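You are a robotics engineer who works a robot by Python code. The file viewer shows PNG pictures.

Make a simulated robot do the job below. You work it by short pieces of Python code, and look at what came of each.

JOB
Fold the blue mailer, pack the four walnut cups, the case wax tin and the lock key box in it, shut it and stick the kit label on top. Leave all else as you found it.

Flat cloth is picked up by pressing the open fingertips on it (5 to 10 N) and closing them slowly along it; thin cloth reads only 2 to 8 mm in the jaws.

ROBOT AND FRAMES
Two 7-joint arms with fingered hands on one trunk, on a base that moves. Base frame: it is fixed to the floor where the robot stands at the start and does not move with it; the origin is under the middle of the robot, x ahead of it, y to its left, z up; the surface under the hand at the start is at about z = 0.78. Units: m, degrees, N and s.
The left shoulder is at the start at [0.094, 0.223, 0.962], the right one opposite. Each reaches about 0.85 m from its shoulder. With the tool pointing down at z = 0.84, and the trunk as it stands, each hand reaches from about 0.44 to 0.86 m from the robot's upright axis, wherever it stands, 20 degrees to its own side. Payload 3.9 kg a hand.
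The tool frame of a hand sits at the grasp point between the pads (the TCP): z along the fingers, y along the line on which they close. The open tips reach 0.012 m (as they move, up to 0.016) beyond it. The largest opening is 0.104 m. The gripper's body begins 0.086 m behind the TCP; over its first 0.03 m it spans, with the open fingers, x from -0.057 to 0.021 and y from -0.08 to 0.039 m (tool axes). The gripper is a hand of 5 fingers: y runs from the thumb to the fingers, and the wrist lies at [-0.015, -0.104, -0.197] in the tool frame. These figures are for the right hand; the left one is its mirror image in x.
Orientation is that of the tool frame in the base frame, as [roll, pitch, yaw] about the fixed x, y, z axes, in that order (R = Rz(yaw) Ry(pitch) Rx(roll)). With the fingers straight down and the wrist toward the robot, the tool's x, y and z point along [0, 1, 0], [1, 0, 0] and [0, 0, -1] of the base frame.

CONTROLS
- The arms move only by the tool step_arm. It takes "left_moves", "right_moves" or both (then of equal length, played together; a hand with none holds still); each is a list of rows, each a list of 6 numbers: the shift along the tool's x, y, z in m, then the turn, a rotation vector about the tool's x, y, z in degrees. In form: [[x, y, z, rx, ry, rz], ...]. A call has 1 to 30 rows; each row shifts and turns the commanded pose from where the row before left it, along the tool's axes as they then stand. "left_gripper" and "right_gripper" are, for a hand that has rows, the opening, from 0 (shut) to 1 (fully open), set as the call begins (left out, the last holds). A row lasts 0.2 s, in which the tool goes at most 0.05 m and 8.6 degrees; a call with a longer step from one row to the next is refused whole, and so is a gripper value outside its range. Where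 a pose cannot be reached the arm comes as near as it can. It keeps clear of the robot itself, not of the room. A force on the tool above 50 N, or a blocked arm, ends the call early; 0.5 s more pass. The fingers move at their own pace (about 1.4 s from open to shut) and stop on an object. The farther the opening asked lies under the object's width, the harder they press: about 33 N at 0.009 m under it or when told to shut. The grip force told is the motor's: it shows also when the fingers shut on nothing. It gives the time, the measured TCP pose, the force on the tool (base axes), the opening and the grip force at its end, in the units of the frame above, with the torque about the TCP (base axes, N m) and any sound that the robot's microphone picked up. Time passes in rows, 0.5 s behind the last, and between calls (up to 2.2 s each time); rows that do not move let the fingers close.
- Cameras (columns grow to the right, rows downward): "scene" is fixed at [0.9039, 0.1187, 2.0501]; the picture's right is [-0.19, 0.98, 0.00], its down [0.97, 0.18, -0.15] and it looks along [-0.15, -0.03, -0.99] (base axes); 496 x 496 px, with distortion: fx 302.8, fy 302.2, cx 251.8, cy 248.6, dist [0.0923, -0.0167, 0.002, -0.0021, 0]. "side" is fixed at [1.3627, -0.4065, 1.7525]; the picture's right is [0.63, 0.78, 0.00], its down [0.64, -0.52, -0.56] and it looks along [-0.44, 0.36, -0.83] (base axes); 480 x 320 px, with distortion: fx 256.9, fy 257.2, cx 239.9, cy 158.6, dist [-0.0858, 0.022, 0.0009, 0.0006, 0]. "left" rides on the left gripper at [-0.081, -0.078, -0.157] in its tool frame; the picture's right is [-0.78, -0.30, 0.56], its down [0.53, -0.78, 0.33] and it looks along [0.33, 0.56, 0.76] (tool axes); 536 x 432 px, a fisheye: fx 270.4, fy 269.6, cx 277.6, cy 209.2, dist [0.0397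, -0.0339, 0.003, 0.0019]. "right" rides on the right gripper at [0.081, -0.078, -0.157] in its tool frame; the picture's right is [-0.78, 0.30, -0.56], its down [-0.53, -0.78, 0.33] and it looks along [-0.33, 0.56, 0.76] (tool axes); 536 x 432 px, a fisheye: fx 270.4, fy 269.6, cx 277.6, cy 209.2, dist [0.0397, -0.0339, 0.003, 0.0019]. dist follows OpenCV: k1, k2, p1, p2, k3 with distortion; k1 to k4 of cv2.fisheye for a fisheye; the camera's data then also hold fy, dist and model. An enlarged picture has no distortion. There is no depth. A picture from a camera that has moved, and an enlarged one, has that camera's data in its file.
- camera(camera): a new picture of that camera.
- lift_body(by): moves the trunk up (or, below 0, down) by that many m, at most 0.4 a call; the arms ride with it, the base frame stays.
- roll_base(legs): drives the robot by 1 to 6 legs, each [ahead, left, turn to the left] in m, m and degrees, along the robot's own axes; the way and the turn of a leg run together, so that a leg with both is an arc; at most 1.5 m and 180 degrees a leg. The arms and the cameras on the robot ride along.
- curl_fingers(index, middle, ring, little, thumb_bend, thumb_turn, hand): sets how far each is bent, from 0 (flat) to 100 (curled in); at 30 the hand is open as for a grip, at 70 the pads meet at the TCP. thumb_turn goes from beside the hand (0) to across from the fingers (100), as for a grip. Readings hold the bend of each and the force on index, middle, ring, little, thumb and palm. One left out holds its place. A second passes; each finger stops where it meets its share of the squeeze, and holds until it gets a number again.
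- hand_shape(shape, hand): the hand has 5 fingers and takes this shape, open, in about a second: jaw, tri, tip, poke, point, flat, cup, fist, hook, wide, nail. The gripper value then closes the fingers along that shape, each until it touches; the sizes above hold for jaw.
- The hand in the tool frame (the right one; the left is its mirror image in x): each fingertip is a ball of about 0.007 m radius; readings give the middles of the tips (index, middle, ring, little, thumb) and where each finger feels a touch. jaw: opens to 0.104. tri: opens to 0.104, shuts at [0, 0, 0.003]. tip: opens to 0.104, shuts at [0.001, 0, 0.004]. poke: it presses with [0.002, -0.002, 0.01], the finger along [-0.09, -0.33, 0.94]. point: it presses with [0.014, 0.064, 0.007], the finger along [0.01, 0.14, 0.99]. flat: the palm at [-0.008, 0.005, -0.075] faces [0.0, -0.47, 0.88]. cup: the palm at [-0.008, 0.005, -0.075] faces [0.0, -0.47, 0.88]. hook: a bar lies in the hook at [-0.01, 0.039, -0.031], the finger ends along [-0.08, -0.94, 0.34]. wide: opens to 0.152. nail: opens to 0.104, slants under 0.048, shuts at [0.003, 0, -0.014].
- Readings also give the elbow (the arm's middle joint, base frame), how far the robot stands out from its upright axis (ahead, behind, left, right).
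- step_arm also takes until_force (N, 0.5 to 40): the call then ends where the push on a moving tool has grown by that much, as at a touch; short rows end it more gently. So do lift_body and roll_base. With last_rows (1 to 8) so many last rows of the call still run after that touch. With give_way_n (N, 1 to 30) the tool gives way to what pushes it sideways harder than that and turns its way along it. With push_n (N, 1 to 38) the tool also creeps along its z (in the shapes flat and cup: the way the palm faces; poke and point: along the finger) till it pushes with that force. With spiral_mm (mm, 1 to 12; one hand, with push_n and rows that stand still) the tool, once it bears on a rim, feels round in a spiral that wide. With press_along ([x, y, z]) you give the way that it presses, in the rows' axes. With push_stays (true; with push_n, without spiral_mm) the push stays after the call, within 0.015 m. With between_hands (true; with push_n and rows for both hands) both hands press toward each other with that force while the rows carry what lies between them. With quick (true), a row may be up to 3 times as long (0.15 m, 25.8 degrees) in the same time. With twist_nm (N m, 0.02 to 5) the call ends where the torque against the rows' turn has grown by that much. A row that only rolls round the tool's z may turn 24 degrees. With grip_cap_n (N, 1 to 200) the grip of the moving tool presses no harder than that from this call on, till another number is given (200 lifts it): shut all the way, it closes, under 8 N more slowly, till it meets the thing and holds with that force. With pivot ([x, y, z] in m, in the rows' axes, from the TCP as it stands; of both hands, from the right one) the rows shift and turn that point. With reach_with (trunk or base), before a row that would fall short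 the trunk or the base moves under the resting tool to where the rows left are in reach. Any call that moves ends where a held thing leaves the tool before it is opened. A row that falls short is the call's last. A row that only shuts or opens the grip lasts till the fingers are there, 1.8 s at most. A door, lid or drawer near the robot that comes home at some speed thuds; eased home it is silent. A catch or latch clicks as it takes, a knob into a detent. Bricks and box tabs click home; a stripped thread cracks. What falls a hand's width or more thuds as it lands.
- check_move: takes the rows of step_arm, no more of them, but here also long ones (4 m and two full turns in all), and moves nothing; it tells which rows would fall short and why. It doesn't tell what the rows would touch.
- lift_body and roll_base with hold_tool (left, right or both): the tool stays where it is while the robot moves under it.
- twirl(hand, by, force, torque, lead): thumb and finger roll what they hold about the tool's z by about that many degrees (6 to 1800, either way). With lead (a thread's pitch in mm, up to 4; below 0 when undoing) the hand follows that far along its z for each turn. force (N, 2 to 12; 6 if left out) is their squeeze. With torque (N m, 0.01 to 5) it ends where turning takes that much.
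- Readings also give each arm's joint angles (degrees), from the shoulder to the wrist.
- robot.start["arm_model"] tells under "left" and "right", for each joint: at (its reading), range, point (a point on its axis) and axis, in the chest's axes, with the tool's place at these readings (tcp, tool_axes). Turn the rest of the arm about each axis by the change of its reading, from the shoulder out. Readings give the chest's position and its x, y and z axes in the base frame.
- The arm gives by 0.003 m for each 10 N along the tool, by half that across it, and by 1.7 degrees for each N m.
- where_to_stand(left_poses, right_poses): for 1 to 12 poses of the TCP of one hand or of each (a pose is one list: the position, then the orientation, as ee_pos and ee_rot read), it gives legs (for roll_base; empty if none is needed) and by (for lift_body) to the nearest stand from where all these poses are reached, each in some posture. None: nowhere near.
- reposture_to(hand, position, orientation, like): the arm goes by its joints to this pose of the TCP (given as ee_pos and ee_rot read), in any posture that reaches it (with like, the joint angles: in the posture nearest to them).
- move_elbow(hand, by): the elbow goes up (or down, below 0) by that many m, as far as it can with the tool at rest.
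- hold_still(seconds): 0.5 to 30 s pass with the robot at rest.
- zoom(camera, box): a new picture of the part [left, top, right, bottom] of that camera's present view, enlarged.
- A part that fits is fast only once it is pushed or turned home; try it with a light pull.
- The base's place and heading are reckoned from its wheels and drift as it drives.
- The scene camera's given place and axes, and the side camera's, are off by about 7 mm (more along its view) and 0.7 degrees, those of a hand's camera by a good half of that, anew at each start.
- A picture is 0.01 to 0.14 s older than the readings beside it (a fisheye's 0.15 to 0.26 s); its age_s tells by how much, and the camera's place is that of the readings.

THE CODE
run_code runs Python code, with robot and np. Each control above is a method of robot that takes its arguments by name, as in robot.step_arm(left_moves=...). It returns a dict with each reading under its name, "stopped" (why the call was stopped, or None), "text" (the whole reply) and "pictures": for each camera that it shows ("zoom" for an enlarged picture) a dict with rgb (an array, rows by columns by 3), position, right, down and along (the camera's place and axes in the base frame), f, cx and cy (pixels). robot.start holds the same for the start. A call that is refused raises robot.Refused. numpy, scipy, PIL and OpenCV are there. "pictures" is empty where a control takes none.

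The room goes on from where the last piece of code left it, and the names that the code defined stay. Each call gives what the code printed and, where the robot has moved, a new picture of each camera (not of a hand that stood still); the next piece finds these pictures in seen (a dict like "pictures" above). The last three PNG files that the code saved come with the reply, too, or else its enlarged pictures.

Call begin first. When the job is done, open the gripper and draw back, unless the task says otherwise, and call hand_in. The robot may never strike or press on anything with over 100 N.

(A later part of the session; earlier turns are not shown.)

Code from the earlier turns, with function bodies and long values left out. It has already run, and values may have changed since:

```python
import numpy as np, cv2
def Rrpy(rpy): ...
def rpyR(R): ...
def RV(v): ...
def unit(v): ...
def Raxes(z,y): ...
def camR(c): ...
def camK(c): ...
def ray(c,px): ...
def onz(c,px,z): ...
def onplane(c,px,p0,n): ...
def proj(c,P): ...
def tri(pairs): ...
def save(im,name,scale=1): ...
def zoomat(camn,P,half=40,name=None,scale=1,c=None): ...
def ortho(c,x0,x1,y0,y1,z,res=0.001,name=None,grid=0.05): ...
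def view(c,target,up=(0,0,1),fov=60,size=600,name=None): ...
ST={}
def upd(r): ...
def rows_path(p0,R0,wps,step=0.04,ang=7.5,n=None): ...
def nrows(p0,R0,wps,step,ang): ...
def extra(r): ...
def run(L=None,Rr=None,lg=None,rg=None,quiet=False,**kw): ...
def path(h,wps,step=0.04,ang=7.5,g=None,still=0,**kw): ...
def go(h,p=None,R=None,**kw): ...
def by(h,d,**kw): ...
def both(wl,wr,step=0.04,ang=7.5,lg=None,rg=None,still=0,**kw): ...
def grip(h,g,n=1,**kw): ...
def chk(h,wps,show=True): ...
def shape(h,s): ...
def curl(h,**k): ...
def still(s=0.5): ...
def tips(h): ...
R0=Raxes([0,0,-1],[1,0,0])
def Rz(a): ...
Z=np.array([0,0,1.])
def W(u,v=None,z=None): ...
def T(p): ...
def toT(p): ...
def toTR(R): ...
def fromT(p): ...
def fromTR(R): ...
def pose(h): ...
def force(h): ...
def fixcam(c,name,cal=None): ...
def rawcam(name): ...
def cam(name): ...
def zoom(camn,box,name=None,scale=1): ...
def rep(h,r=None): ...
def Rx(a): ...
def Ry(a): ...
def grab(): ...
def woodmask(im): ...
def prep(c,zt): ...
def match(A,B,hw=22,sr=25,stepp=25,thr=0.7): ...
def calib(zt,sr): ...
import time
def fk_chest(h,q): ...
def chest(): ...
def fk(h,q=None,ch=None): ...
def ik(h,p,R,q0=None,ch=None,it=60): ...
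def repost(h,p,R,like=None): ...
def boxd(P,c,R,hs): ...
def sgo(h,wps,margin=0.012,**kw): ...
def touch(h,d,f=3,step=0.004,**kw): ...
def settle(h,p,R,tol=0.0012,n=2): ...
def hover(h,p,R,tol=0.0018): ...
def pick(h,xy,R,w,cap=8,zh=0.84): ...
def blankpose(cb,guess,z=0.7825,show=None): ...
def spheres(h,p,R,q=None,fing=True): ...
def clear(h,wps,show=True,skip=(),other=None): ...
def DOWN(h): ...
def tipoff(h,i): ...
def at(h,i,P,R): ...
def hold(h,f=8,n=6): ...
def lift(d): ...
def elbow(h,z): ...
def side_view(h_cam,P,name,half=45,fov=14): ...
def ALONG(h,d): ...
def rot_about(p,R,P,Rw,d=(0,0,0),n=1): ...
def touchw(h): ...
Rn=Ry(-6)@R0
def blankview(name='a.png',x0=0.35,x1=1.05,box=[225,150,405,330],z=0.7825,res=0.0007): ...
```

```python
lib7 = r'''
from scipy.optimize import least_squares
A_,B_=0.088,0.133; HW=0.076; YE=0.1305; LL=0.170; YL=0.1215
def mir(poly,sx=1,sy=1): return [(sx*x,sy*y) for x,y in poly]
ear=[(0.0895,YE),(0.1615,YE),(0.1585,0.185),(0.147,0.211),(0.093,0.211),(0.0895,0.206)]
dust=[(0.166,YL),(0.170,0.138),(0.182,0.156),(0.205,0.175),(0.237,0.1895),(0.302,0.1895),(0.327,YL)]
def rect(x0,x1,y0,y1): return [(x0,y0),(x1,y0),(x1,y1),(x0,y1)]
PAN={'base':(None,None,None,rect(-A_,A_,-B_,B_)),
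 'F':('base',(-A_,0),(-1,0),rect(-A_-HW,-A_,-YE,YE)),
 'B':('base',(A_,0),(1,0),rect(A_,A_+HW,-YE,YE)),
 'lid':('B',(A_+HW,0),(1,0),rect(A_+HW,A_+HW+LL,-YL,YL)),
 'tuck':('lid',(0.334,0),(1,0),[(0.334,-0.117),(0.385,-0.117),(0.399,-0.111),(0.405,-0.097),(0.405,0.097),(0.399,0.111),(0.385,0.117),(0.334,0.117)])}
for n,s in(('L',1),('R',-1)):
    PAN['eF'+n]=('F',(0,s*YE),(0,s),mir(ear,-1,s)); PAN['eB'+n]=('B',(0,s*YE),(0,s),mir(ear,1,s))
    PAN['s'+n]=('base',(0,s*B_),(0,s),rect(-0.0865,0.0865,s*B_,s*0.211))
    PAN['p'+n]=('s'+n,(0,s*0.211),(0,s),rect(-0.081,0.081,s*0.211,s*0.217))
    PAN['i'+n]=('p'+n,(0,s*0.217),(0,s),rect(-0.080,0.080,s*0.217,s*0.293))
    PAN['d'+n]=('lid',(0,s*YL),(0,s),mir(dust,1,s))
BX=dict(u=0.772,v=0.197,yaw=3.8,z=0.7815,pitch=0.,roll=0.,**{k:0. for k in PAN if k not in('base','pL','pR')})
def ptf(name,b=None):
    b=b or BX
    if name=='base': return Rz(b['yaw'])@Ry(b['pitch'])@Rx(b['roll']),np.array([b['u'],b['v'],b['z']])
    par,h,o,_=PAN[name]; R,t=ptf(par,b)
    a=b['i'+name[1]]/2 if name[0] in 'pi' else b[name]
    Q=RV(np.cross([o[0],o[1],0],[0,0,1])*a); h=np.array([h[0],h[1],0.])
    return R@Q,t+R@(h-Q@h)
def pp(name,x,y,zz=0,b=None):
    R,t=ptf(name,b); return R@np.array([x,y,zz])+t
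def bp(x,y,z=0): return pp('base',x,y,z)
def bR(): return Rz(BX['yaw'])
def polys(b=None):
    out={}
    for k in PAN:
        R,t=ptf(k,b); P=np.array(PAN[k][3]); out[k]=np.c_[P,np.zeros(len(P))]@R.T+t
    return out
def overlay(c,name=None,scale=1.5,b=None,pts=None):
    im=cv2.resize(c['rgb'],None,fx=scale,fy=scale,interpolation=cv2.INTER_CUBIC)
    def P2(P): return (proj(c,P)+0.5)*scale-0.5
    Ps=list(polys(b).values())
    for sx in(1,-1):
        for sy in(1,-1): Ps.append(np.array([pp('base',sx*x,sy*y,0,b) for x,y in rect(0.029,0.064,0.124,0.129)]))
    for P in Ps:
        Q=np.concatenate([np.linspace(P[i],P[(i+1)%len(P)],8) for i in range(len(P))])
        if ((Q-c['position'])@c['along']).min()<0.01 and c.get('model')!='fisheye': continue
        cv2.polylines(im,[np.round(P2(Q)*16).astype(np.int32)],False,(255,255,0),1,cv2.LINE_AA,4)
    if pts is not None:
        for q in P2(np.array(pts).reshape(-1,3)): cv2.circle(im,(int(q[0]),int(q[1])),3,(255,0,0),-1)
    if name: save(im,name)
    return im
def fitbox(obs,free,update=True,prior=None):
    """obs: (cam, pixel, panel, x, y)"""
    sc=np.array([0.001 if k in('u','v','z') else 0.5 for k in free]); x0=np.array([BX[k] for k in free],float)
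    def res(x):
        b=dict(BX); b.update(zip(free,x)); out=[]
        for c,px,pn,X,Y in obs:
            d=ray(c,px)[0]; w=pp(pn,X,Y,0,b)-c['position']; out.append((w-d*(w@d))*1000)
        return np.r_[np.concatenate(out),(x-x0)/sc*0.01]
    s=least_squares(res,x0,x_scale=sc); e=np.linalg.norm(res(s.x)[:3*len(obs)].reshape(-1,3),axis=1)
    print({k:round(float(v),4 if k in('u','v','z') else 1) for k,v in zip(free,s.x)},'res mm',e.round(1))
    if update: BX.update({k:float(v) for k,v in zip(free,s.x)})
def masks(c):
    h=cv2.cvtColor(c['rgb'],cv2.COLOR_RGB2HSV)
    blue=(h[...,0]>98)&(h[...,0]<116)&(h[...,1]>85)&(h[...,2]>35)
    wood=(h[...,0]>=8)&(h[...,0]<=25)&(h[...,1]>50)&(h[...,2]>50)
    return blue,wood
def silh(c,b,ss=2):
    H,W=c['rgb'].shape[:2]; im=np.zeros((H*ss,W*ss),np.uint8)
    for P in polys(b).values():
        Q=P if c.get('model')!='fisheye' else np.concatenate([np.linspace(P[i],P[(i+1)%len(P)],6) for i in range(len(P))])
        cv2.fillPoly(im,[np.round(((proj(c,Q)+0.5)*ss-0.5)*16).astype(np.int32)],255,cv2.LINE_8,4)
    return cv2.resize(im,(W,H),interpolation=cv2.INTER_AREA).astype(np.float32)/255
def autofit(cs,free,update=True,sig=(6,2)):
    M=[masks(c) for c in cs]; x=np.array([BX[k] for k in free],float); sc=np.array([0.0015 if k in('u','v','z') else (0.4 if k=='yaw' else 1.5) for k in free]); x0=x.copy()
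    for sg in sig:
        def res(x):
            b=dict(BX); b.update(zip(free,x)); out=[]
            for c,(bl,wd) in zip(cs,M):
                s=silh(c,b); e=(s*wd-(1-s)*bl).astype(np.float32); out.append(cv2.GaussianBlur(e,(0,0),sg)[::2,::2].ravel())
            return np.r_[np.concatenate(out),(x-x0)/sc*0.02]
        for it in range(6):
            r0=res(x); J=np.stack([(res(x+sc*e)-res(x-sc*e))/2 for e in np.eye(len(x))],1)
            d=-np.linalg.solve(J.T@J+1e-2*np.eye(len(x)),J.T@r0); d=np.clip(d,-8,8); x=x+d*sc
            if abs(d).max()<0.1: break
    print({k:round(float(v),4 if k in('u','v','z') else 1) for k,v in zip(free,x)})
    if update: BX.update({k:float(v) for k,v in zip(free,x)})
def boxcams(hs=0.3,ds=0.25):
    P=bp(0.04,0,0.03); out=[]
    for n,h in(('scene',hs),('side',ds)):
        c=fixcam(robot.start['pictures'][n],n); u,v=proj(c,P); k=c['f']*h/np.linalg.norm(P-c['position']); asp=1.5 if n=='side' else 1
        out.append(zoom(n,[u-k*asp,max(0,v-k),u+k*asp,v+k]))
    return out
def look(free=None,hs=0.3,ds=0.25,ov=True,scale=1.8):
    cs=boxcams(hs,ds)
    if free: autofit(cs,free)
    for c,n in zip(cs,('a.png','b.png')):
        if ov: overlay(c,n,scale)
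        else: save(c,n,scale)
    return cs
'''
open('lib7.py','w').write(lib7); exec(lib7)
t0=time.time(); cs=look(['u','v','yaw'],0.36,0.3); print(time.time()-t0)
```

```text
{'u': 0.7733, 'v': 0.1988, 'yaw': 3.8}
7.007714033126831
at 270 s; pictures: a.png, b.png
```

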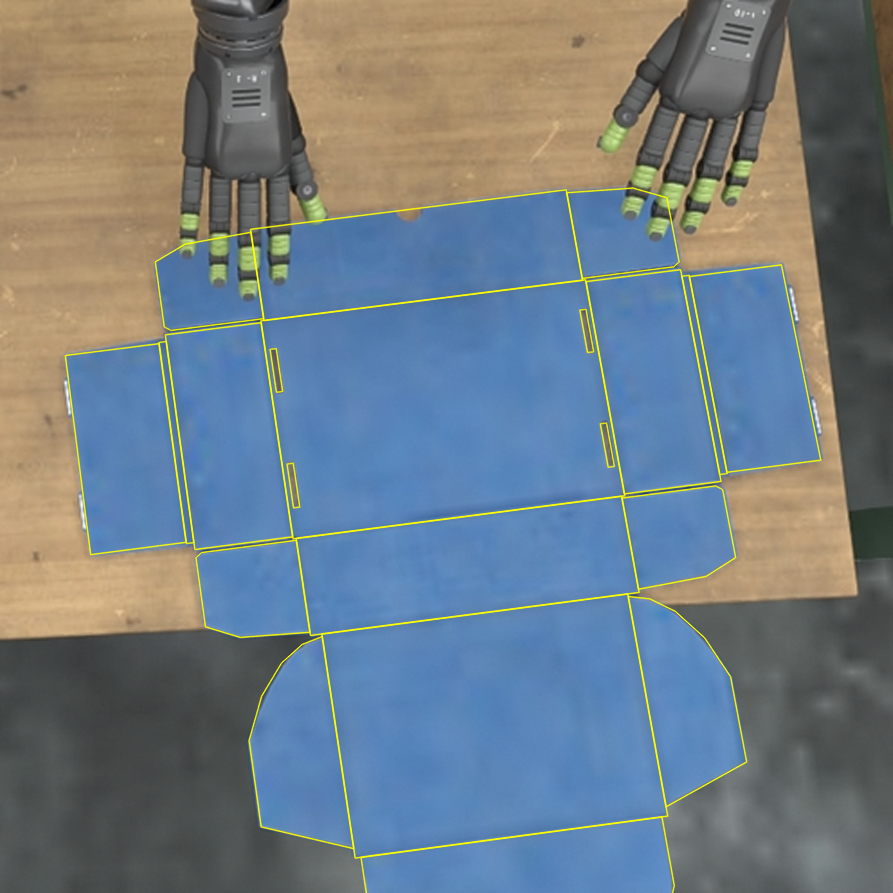

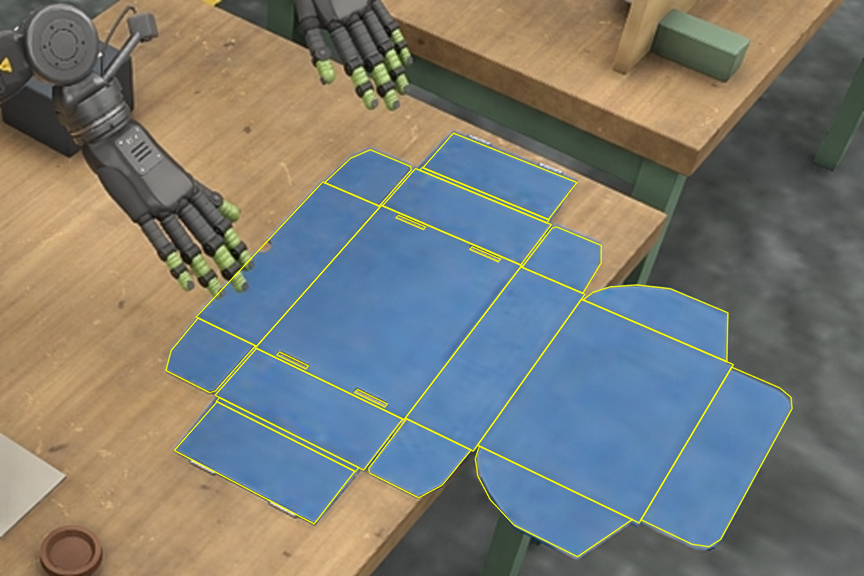

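```python
PL=bp(-0.045,0.1265); PR=bp(-0.045,-0.1265); print(PL,PR)
wl=[at('left',1,PL+[0,0,0.05],R0),at('left',1,PL+[0,0,0.022],R0)]; wr=[at('right',1,PR+[0,0,0.05],R0),at('right',1,PR+[0,0,0.022],R0)]
clear('left',wl,other=wr[-1]); clear('right',wr,other=wl[-1])
both(wl,wr,still=2)
both([at('left',1,PL+[0,0,0.014],R0)],[at('right',1,PR+[0,0,0.014],R0)],still=2,quiet=True)
for h in('left','right'):
    touch(h,[0,0,-0.02],f=3,step=0.002,quiet=True); print(tips(h)[:3],toT(ST[h+'_elbow']))
both([(pose('left')[0]+[-0.05,0,0],None)],[(pose('right')[0]+[-0.055,0,0],None)],step=0.006,push_n=6,press_along=DOWN('left'))
print(tips('left')[1],tips('right')[1])
BX['u']-=0.015; cs=look(['u','v','yaw'],0.36,0.3)
```

```text
[0.72   0.322  0.7815] [0.7369 0.0696 0.7815]
left clear {'arm': (0.028, 'cam-cam')} ik err 0.000 0.0 [ 101.   35. -102.   82.   60.  -56.   60.]
right clear {'arm': (0.028, 'cam-cam')} ik err 0.000 0.0 [ 91.  17. -84.  70.  49. -68.  59.]
L p=[0.6116 0.3132 0.7849] z=[-0. -0. -1.] y=[ 1.  0. -0.] F=[-0.2 -0.5 -0.5] w=0.0000 g=0.0 ff=[0.0, 0.0, 0.1, 0.0, 0.1, 0.0] q=[ 102   36 -102   84   60  -56   60]
R p=[0.6273 0.08   0.7859] z=[ 0. -0. -1.] y=[ 1.  0. -0.] F=[0.3 0.5 0.1] w=0.0002 g=0.1 ff=[0.1, 0.1, 0.0, 0.0, 0.0, 0.1] q=[ 91  17 -84  72  49 -69  60]
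   >> stopped in row 8 (left hand): the force on the tool changed by as much as was asked; the commanded pose now lies on the row's line, as far along as the tool got
   STOPPED: stopped in row 8 (left hand): the force on the tool changed by as much as was asked; the commanded pose now lies on the row's line, as far along as the tool got
[[0.7122 0.2986 0.7913]
 [0.7236 0.322  0.7898]
 [0.7138 0.3442 0.7916]] [0.2941 0.5265 1.0328]
   >> stopped in row 8 (right hand): the force on the tool changed by as much as was asked; the commanded pose now lies on the row's line, as far along as the tool got
   STOPPED: stopped in row 8 (right hand): the force on the tool changed by as much as was asked; the commanded pose now lies on the row's line, as far along as the tool got
[[0.7269 0.0939 0.7932]
 [0.7383 0.0713 0.7882]
 [0.7272 0.0493 0.7905]] [ 0.3242 -0.165   0.9769]
L p=[0.5689 0.3095 0.7608] z=[ 0.04  0.01 -1.  ] y=[1.   0.   0.04] F=[2.6 0.3 6.7] w=0.0961 g=0.2 ff=[0.3, 5.6, 0.3, 0.0, 0.0, 0.0] q=[  99   40 -102   96   49  -59   71]
R p=[0.5771 0.0815 0.7641] z=[ 0.02 -0.   -1.  ] y=[1.   0.   0.02] F=[ 3.  -0.9  7.2] w=0.0002 g=0.0 ff=[0.0, 6.0, 0.0, 0.0, 0.0, 0.0] q=[ 87  22 -85  86  42 -73  69]
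[0.6762 0.3208 0.7869] [0.6839 0.0707 0.7858]
{'u': 0.7619, 'v': 0.1982, 'yaw': 3.4}
at 280 s; pictures: scene, right, left, side, a.png, b.png
```

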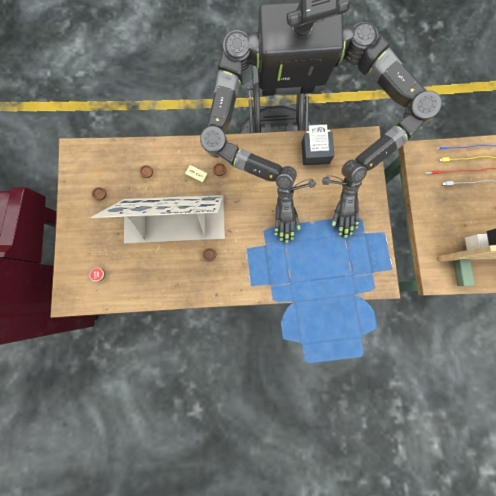

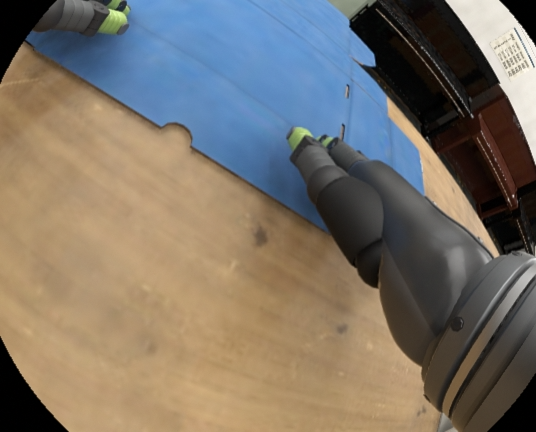

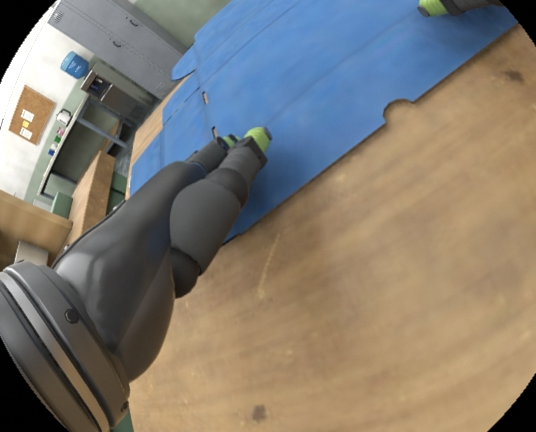

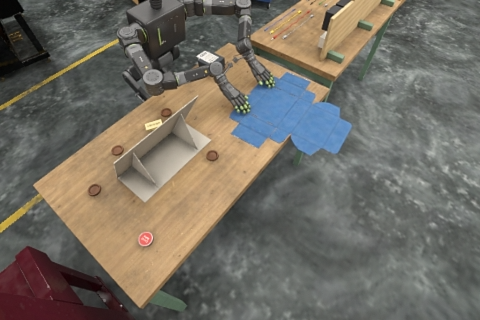

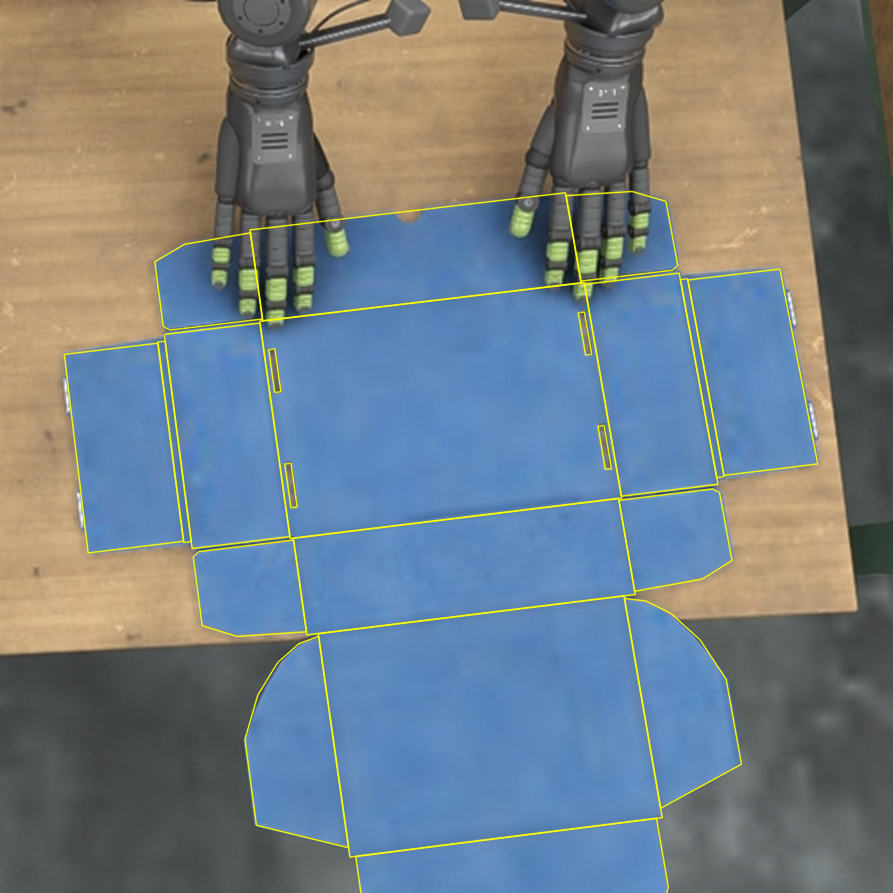

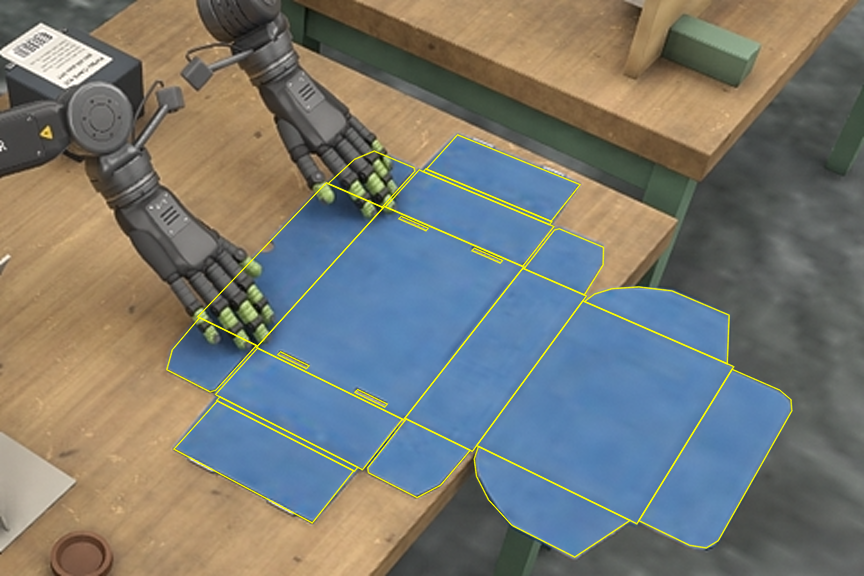

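```python
both([(pose('left')[0]+[0,0,0.05],R0)],[(pose('right')[0]+[0,0,0.05],R0)],step=0.02,quiet=True)
Rq=Ry(-14)@R0
PL=bp(0.092,0.255); PR=bp(0.092,-0.255); print(PL,PR)
wl=[at('left',1,PL+[0,0,0.035],Rq),at('left',1,PL+[0,0,0.008],Rq)]; wr=[at('right',1,PR+[0,0,0.035],Rq),at('right',1,PR+[0,0,0.008],Rq)]
wl.append((wl[-1][0]+[-0.18,-0.02,0],None)); wr.append((wr[-1][0]+[-0.2,0,0],None))
clear('left',wl,other=wr[-1]); clear('right',wr,other=wl[-1])
chk('left',wl); chk('right',wr)
```

```text
[0.8384 0.4583 0.7815] [ 0.869  -0.0508  0.7815]
Traceback (most recent call last):
  File "code50", line 7, in <module>
    clear('left',wl,other=wr[-1]); clear('right',wr,other=wl[-1])
    ~~~~~^^^^^^^^^^^^^^^^^^^^^^^^
ValueError: matmul: Input operand 0 does not have enough dimensions (has 0, gufunc core with signature (n?,k),(k,m?)->(n?,m?) requires 1)
at 281 s; pictures: scene, right, left, side
```

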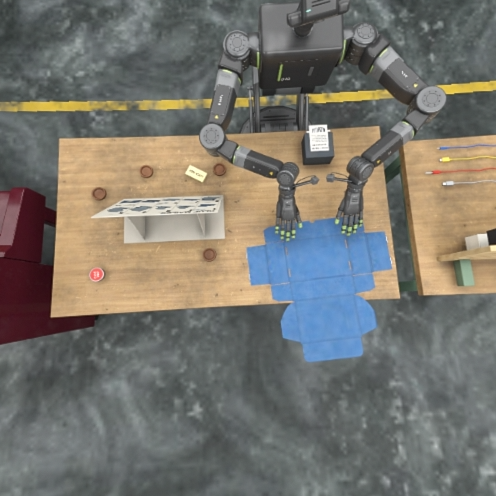

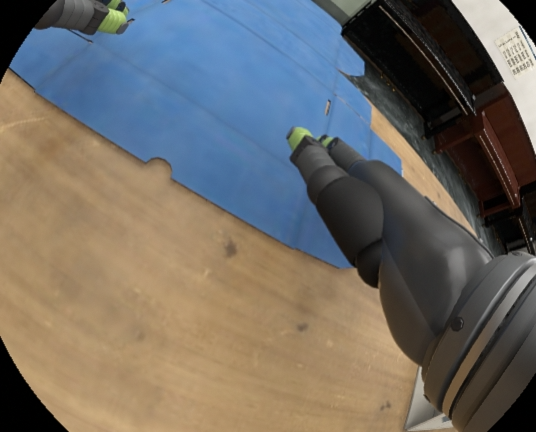

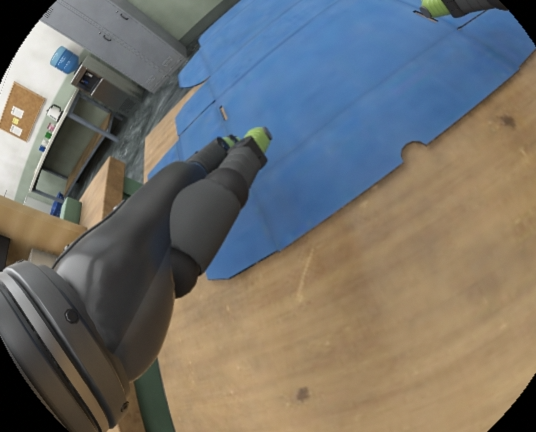

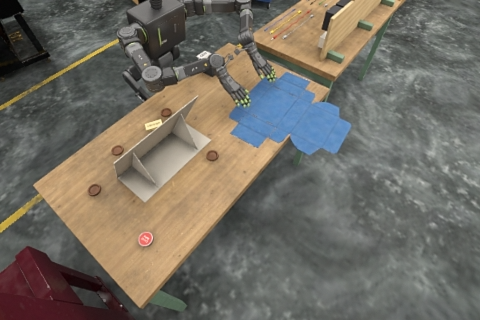

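```python
wl[-1]=(wl[-1][0],Rq); wr[-1]=(wr[-1][0],Rq)
clear('left',wl,other=wr[-1]); clear('right',wr,other=wl[-1])
chk('left',wl); chk('right',wr)
```

```text
left clear {'table': (0.003, 'thumb')} ik err 0.000 0.0 [ 88.  60. -96. 102.  30. -45.  71.]
right clear {'placard': (0.046, 'fore'), 'table': (0.004, 'thumb')} ik err 0.000 0.0 [ 78.  44. -83. 101.  24. -62.  72.]
every row is in reach
left fingertips at the last pose, as now bent (base frame): [[0.534, 0.556, 0.791], [0.539, 0.58, 0.789], [0.525, 0.6, 0.792], [0.497, 0.616, 0.799], [0.497, 0.518, 0.804]]
every row is in reach
right fingertips at the last pose, as now bent (base frame): [[0.646, 0.123, 0.794], [0.662, 0.104, 0.789], [0.659, 0.08, 0.793], [0.64, 0.053, 0.8], [0.597, 0.141, 0.806]]
at 281 s; pictures: scene, side
```

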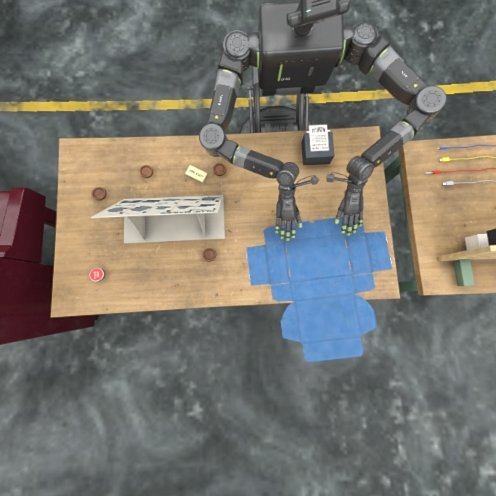

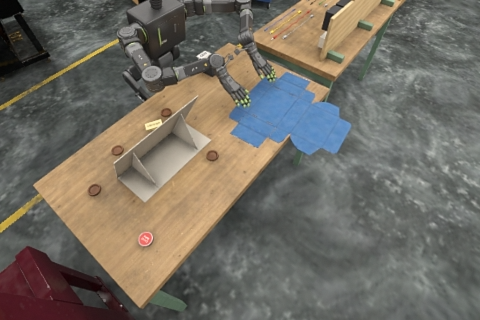

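```python
curl('left',middle=10); curl('right',middle=10); print(ST['left_fingertips'],ST['right_fingertips'])
wl=[at('left',1,PL+[0,0,0.045],Rq),at('left',1,PL+[0,0,0.02],Rq)]; wr=[at('right',1,PR+[0,0,0.045],Rq),at('right',1,PR+[0,0,0.02],Rq)]
both(wl,wr,still=2)
for h in('left','right'):
    touch(h,[0,0,-0.022],f=2.5,step=0.002,quiet=True); print(tips(h)[:3],toT(ST[h+'_elbow']))
both([(pose('left')[0]+[-0.06,-0.003,0],None)],[(pose('right')[0]+[-0.07,-0.003,0],None)],step=0.008,push_n=2,press_along=DOWN('left'))
print(tips('left')[1],tips('right')[1])
BX['u']-=0.055; BX['yaw']=2.3; cs=look(['u','v','yaw'],0.36,0.3)
```

```text
[[-0.012, 0.0961, -0.0235], [0.0097, 0.0915, -0.0078], [0.0331, 0.097, -0.0242], [0.0544, 0.0759, -0.0372], [-0.0394, 0.0558, -0.0472]] [[0.0117, 0.0959, -0.0251], [-0.011, 0.0915, -0.0083], [-0.0328, 0.0984, -0.0245], [-0.0553, 0.0761, -0.0366], [0.0407, 0.0555, -0.047]]
L p=[0.7517 0.4511 0.7717] z=[ 0.24  0.   -0.97] y=[0.97 0.   0.24] F=[-0.4  0.1  0.3] w=0.0387 g=0.1 ff=[0.0, 0.0, 0.0, 0.1, 0.0, 0.0] q=[ 92  29 -94  40  74 -30  22]
R p=[ 0.7831 -0.0409  0.7685] z=[ 0.24 -0.   -0.97] y=[ 0.97 -0.    0.24] F=[ 0.2  0.1 -0.7] w=0.0390 g=0.1 ff=[0.0, 0.0, 0.0, 0.0, 0.0, 0.1] q=[ 89   5 -76  16  59 -34  20]
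   >> stopped in row 11 (left hand): the force on the tool changed by as much as was asked; the commanded pose now lies on the row's line, as far along as the tool got
   STOPPED: stopped in row 11 (left hand): the force on the tool changed by as much as was asked; the commanded pose now lies on the row's line, as far along as the tool got
[[0.8395 0.4368 0.8013]
 [0.8392 0.4598 0.7845]
 [0.8403 0.4819 0.8024]] [0.3042 0.4975 0.9878]
   >> stopped in row 10 (right hand): the force on the tool changed by as much as was asked; the commanded pose now lies on the row's line, as far along as the tool got
   STOPPED: stopped in row 10 (right hand): the force on the tool changed by as much as was asked; the commanded pose now lies on the row's line, as far along as the tool got
[[ 0.871  -0.0295  0.8042]
 [ 0.8705 -0.0519  0.7849]
 [ 0.8736 -0.0739  0.8044]] [ 0.3332 -0.0824  0.9771]
L p=[0.6908 0.4463 0.7553] z=[ 0.26  0.   -0.96] y=[ 0.96 -0.    0.26] F=[ 0.5 -0.9  4.1] w=0.0387 g=2.1 ff=[0.0, 3.4, 0.1, 0.0, 0.1, 0.0] q=[ 90  42 -94  66  49 -33  49]
R p=[ 0.7102 -0.0442  0.7547] z=[ 0.24 -0.   -0.97] y=[ 0.97 -0.    0.24] F=[-0.3  0.7  0.4] w=0.0390 g=0.7 ff=[0.0, 0.3, 0.1, 0.0, 0.0, 0.0] q=[ 81  26 -76  62  35 -47  51]
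[0.7764 0.4584 0.788 ] [ 0.8001 -0.0574  0.7868]
{'u': 0.7088, 'v': 0.1976, 'yaw': 0.5}
at 294 s; pictures: scene, right, left, side, a.png, b.png
```

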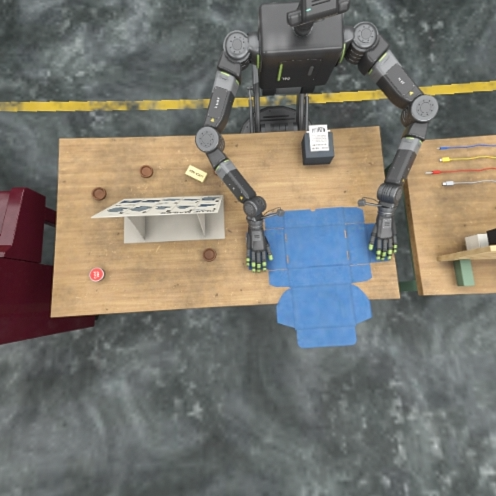

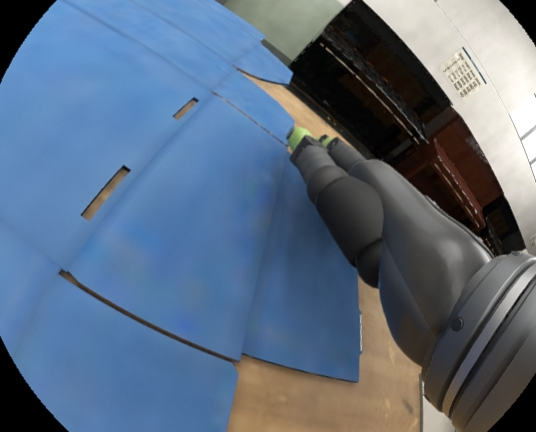

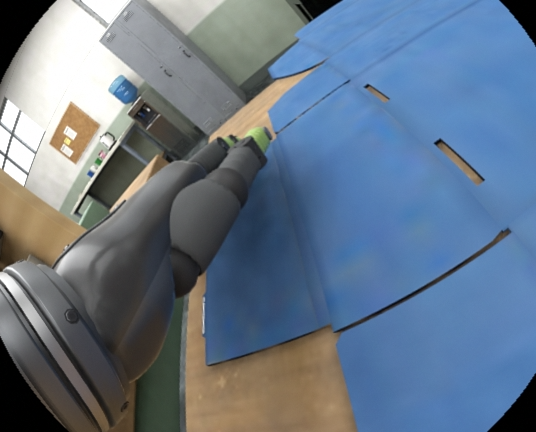

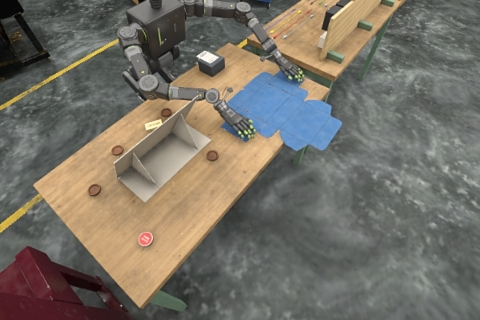

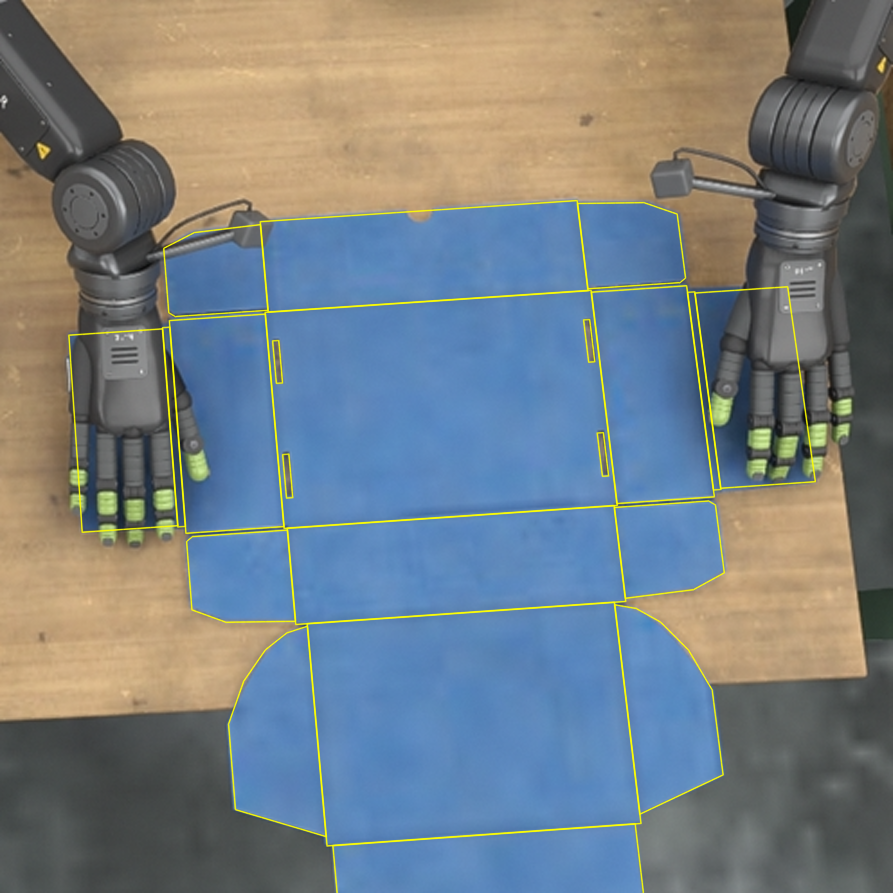

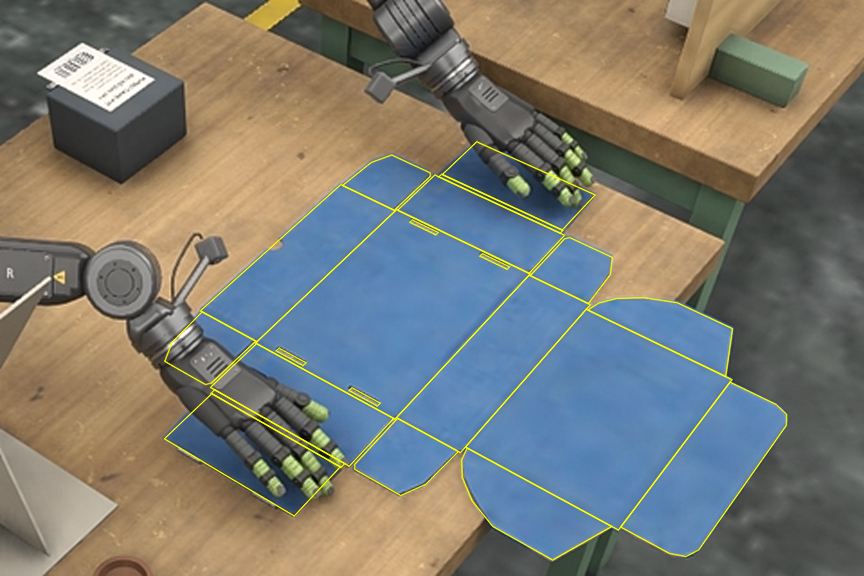

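```python
by('left',[0,0,0.015],quiet=True)
PL=bp(0.094,0.255)
go('left',*at('left',1,PL+[0,0,0.02],Rq),still=1,quiet=True)
touch('left',[0,0,-0.022],f=2.5,step=0.002,quiet=True); print(tips('left')[1])
both([(pose('left')[0]+[-0.006,0,0],None)],[(pose('right')[0],None)],step=0.003,push_n=3,press_along=DOWN('left'),still=2)
both([(pose('left')[0]+[-0.095,0,0],None)],[(pose('right')[0]+[-0.095,0,0],None)],step=0.006,push_n=3,press_along=DOWN('left'))
print(tips('left')[1],tips('right')[1],toT(ST['left_elbow']),toT(ST['right_elbow']))
both([(pose('left')[0]+[0.005,0,0.06],R0)],[(pose('right')[0]+[0.005,0.01,0.06],R0)],step=0.02,quiet=True)
BX['u']-=0.085; cs=look(['u','v','yaw'],0.36,0.3)
```

```text
>> stopped in row 11 (left hand): the force on the tool changed by as much as was asked; the commanded pose now lies on the row's line, as far along as the tool got
   STOPPED: stopped in row 11 (left hand): the force on the tool changed by as much as was asked; the commanded pose now lies on the row's line, as far along as the tool got
[0.7981 0.4557 0.7847]
L p=[0.7051 0.4433 0.7548] z=[ 0.26  0.   -0.97] y=[0.97 0.   0.26] F=[ 0.  -0.7  4.4] w=0.0387 g=1.7 ff=[0.0, 4.3, 0.0, 0.1, 0.1, 0.1] q=[ 89  40 -93  61  53 -32  44]
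R p=[ 0.7122 -0.0429  0.7546] z=[ 0.26  0.   -0.97] y=[0.97 0.01 0.26] F=[ 0.2 -0.   2.4] w=0.0390 g=1.3 ff=[0.0, 2.7, 0.0, 0.1, 0.0, 0.0] q=[ 81  26 -76  62  34 -46  51]
L p=[0.6111 0.4411 0.7548] z=[ 0.26  0.   -0.97] y=[ 0.97 -0.    0.26] F=[-0.2 -1.1  4.2] w=0.0387 g=2.3 ff=[0.0, 3.5, 0.1, 0.0, 0.0, 0.0] q=[ 84  55 -89  90  36 -41  61]
R p=[ 0.6159 -0.0445  0.7535] z=[ 0.26 -0.   -0.97] y=[ 0.97 -0.    0.26] F=[ 0.  -1.6  2.8] w=0.0390 g=1.9 ff=[0.0, 3.1, 0.0, 0.0, 0.0, 0.0] q=[ 74  39 -74  91  25 -59  63]
[0.699  0.4585 0.7854] [ 0.7024 -0.047   0.7846] [0.2098 0.6123 0.9843] [ 0.2547 -0.2787  0.9268]
{'u': 0.6119, 'v': 0.1969, 'yaw': 0.6}
at 305 s; pictures: scene, right, left, side, a.png, b.png
```

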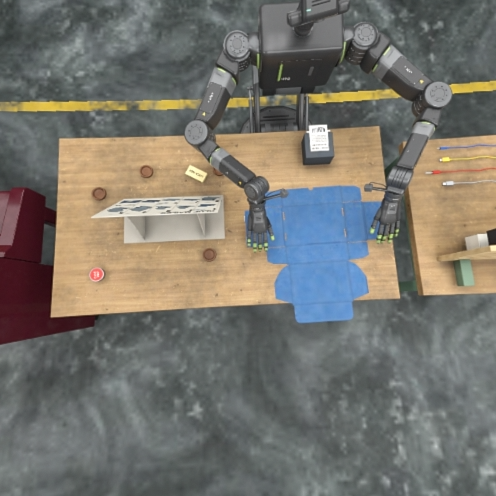

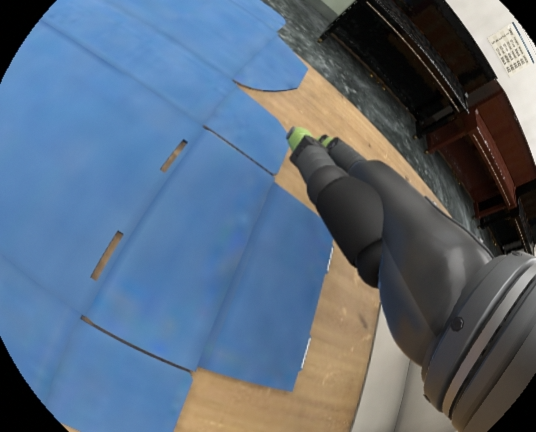

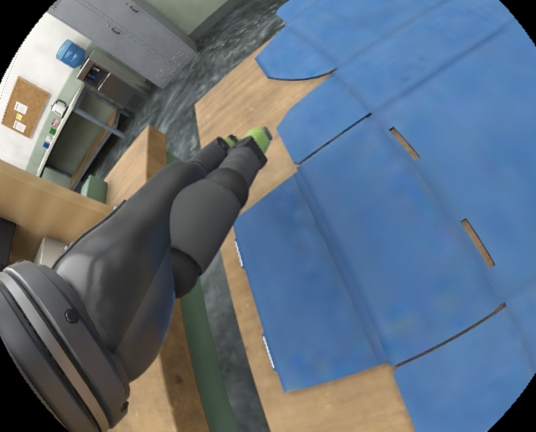

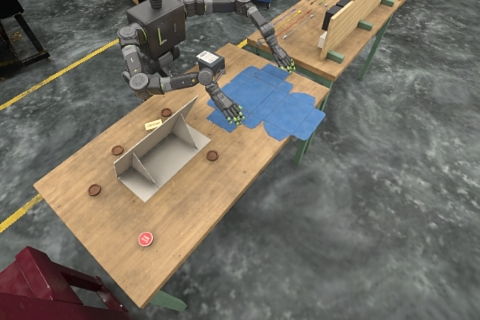

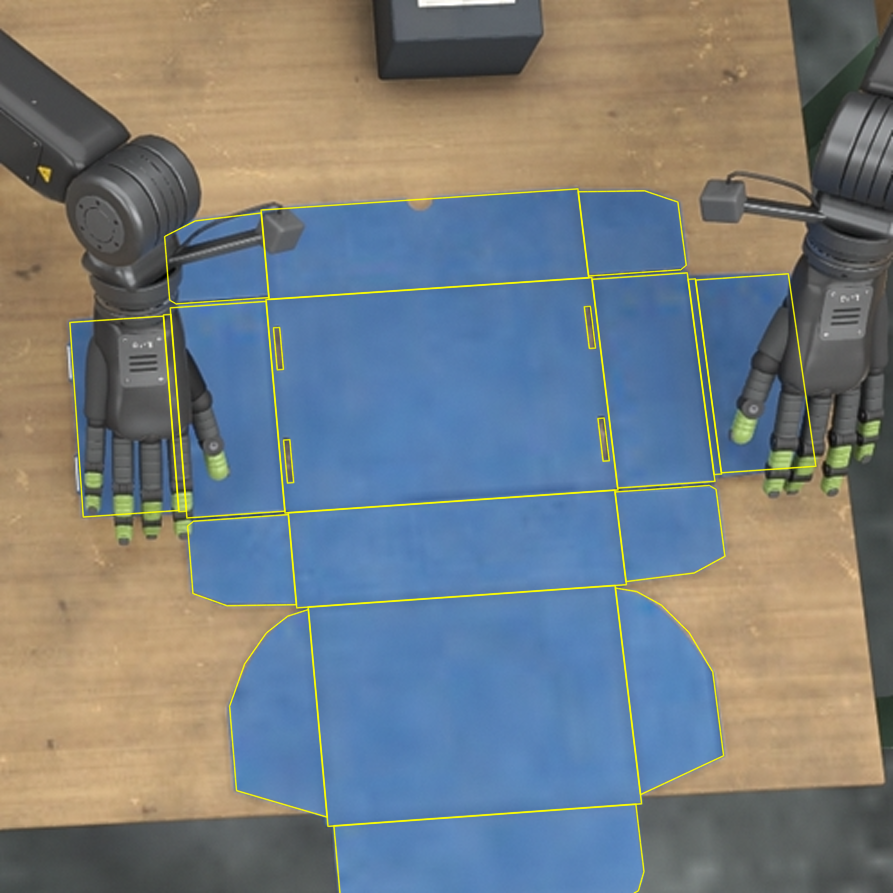

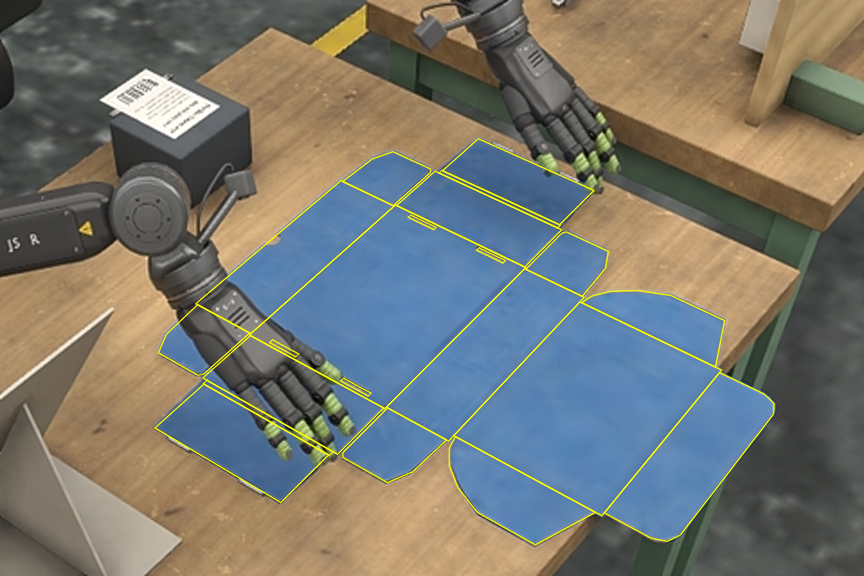

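```python
elbow('right',1.08); elbow('left',1.06)
curl('left',middle=0)
def thumbtool(h):
    shape(h,'nail'); grip(h,0.45,quiet=True); curl(h,index=90); still(0.8)
sgo('right',[([0.52,0.0,0.88],Rz(20)@R0)]); thumbtool('right')
Rh=Rz(-45)@R0; PH=bp(-0.07,0.06)
sgo('left',[at('left',1,PH+[0.03,0.05,0.06],Rz(-25)@R0),at('left',1,PH+[0,0,0.025],Rh)],still=1)
touch('left',[0,0,-0.025],f=3,step=0.002,quiet=True); hold('left',18,n=8)
Rn=Rz(80)@Ry(-6)@R0; PE=bp(-0.112,-0.211)
sgo('right',[at('right',4,PE+[0,-0.02,0.06],Rz(55)@R0),at('right',4,PE+[0,-0.018,0.017],Rn)],still=2)
touch('right',[0,0,-0.016],f=2.5,step=0.002,quiet=True); print(tips('right')[4],touchw('right')[4])
touch('right',[0,0.025,0.0],f=4,step=0.0015,quiet=True); print(tips('right')[4],touchw('right')[4])
side_view('left',tips('right')[4],'a.png',half=50,fov=18)
```

```text
right elbow [ 0.2909 -0.2492  0.9752] -> [ 0.2966 -0.2428  1.0893]
left elbow [0.2408 0.5902 1.025 ] -> [0.2435 0.5919 1.0626]
right clear {} ik err 0.000 0.0 [ 121.   42. -110.  105.   75.  -53.   50.]
R p=[ 0.5193 -0.0033  0.8815] z=[-0. -0. -1.] y=[ 0.94  0.34 -0.  ] F=[-0.4 -1.1 -0.1] w=0.0390 g=0.0 ff=[0.0, 0.1, 0.0, 0.1, 0.0, 0.1] q=[ 123   43 -111  105   76  -54   50]
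left clear {} ik err 0.000 0.0 [ 108.   59. -108.  111.   82.  -40.   11.]
L p=[0.4577 0.3218 0.7891] z=[-0.   -0.01 -1.  ] y=[ 0.71 -0.7   0.  ] F=[ 0.2  0.1 -0.5] w=0.0387 g=0.1 ff=[0.0, 0.0, 0.1, 0.0, 0.0, 0.0] q=[ 108   59 -107  112   82  -41   11]
   >> stopped in row 13 (left hand): the force on the tool changed by as much as was asked; the commanded pose now lies on the row's line, as far along as the tool got
   STOPPED: stopped in row 13 (left hand): the force on the tool changed by as much as was asked; the commanded pose now lies on the row's line, as far along as the tool got
L p=[0.4606 0.3215 0.7575] z=[ 0.05 -0.05 -1.  ] y=[ 0.71 -0.7   0.07] F=[-1.9  2.3 15.4] w=0.0389 g=7.9 ff=[1.6, 12.0, 1.7, 0.0, 0.0, 0.0] q=[ 102   60 -108  112   75  -34   13]
right clear {'placard': (0.021, 'wrist')} ik err 0.000 0.0 [ 97.  44. -95.  84. 122. -52. -55.]
R p=[ 0.5096 -0.0041  0.7875] z=[ 0.02  0.11 -0.99] y=[0.17 0.98 0.11] F=[0.1 0.6 0.8] w=0.0137 g=0.1 ff=[0.0, 0.1, 0.0, 0.0, 0.0, 0.0] q=[ 96  45 -95  84 122 -52 -55]
   >> stopped in row 8 (right hand): the force on the tool changed by as much as was asked; the commanded pose now lies on the row's line, as far along as the tool got
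   STOPPED: stopped in row 8 (right hand): the force on the tool changed by as much as was asked; the commanded pose now lies on the row's line, as far along as the tool got
[ 0.5048 -0.0331  0.7889] None
   >> stopped in row 10 (right hand): the force on the tool changed by as much as was asked; the commanded pose now lies on the row's line, as far along as the tool got
   STOPPED: stopped in row 10 (right hand): the force on the tool changed by as much as was asked; the commanded pose now lies on the row's line, as far along as the tool got
[ 0.5024 -0.0243  0.7872] [ 0.5024 -0.0217  0.7809]
at 331 s; pictures: scene, right, left, side, a.png
```

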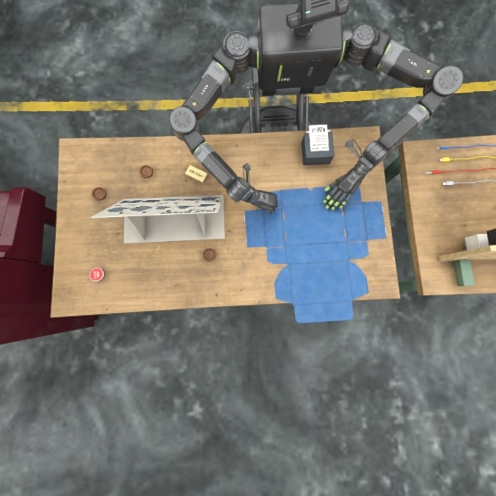

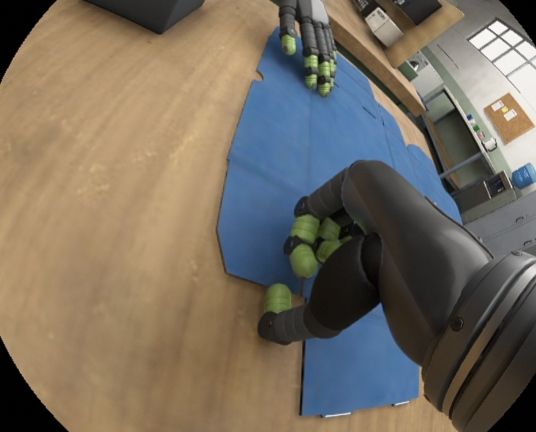

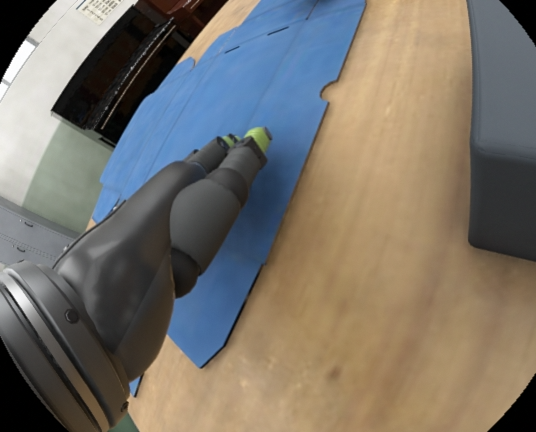

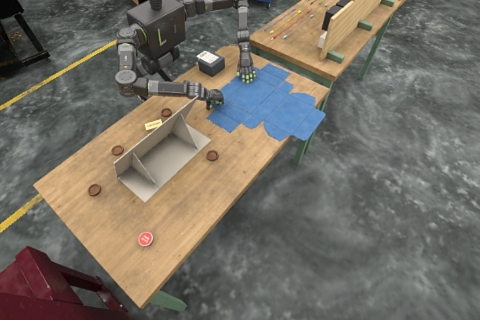

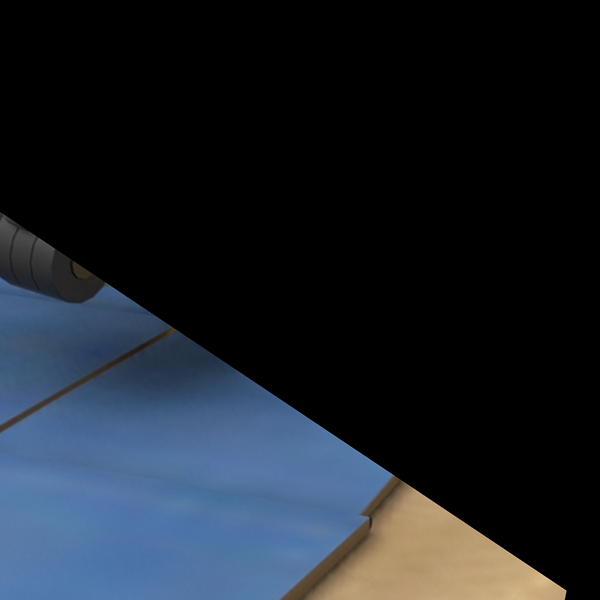

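```python
def edgelift(h,hinge,out,r,angs,N,pitchup=0.0,first=True,verbose=True,sub=3):
    """thumb nail on the free edge; hinge: point on hinge line, out: horizontal direction from the hinge to the edge"""
    out=unit(out); ax=np.cross(out,Z); kw=lambda rows:{'L':rows} if h=='left' else {'Rr':rows}
    if first:
        run(**kw([[0]*6]*6),push_n=N,press_along=ALONG(h,-out),quiet=True); print('press',force(h).round(1),ST[h+'_finger forces'][4],touchw(h)[4])
    for a1 in angs:
        p,R=pose(h); Pc=tips(h)[4]+R@np.array([0,0.005,0.008]); d=Pc-hinge; a0=np.arctan2(d[2],d@out); a=np.radians(a1)
        e=lambda a: out*np.cos(a)+Z*np.sin(a)
        n=max(sub,int(np.ceil((a-a0)*r/0.003)))
        w=[(p+r*(e(a0+(a-a0)*k/n)-e(a0)),R) for k in range(1,n+1)]
        run(**kw(rows_path(p,R,w)+[[0]*6]*3),push_n=N,press_along=ALONG(h,-e((a+a0)/2)),quiet=True)
        Pc=tips(h)[4]+pose(h)[1]@np.array([0,0.005,0.008]); d=Pc-hinge; a=np.arctan2(d[2],d@out); F=force(h)
        print('ang %.1f r %.4f Frad %.1f Ftan %.2f ff %.1f'%(np.degrees(a),np.hypot(d[2],d@out),F@e(a),-F@e(a+np.pi/2),ST[h+'_finger forces'][4]),ST[h+'_touch'][4])
        if ST[h+'_finger forces'][4]<1.0: print('slipped'); return False
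    return True
ok=edgelift('right',bp(-0.11,-YE),bR()@[0,-1,0],0.081,[6,12,18,24,30,36,42],7)
c=cam('right'); zoomat('right',tips('right')[4],half=90,c=c,name='a.png',scale=1.3)
zoomat('side',tips('right')[4],half=30,name='b.png',scale=1.5)
```

```text
press [-0.6 -7.2  3.4] 8.7 [ 0.5009 -0.0183  0.7819]
ang 4.0 r 0.0819 Frad 6.3 Ftan 0.03 ff 6.6 [0.0054, -0.0306, -0.006]
ang 11.1 r 0.0824 Frad 7.1 Ftan 0.58 ff 6.9 [0.0063, -0.0304, -0.0059]
ang 18.9 r 0.0826 Frad 6.7 Ftan 0.92 ff 7.1 [0.0054, -0.0297, -0.0065]
ang 24.4 r 0.0824 Frad 7.6 Ftan -0.09 ff 7.6 [0.0063, -0.0302, -0.0056]
ang 29.5 r 0.0813 Frad 6.6 Ftan 1.33 ff 7.2 [0.0058, -0.029, -0.0065]
ang 37.1 r 0.0833 Frad 7.6 Ftan 1.00 ff 6.9 [0.0041, -0.0286, -0.0065]
ang 41.2 r 0.0813 Frad 7.6 Ftan 0.13 ff 6.6 [0.0007, -0.0286, -0.006]
at 343 s; pictures: scene, right, side, a.png, b.png
```

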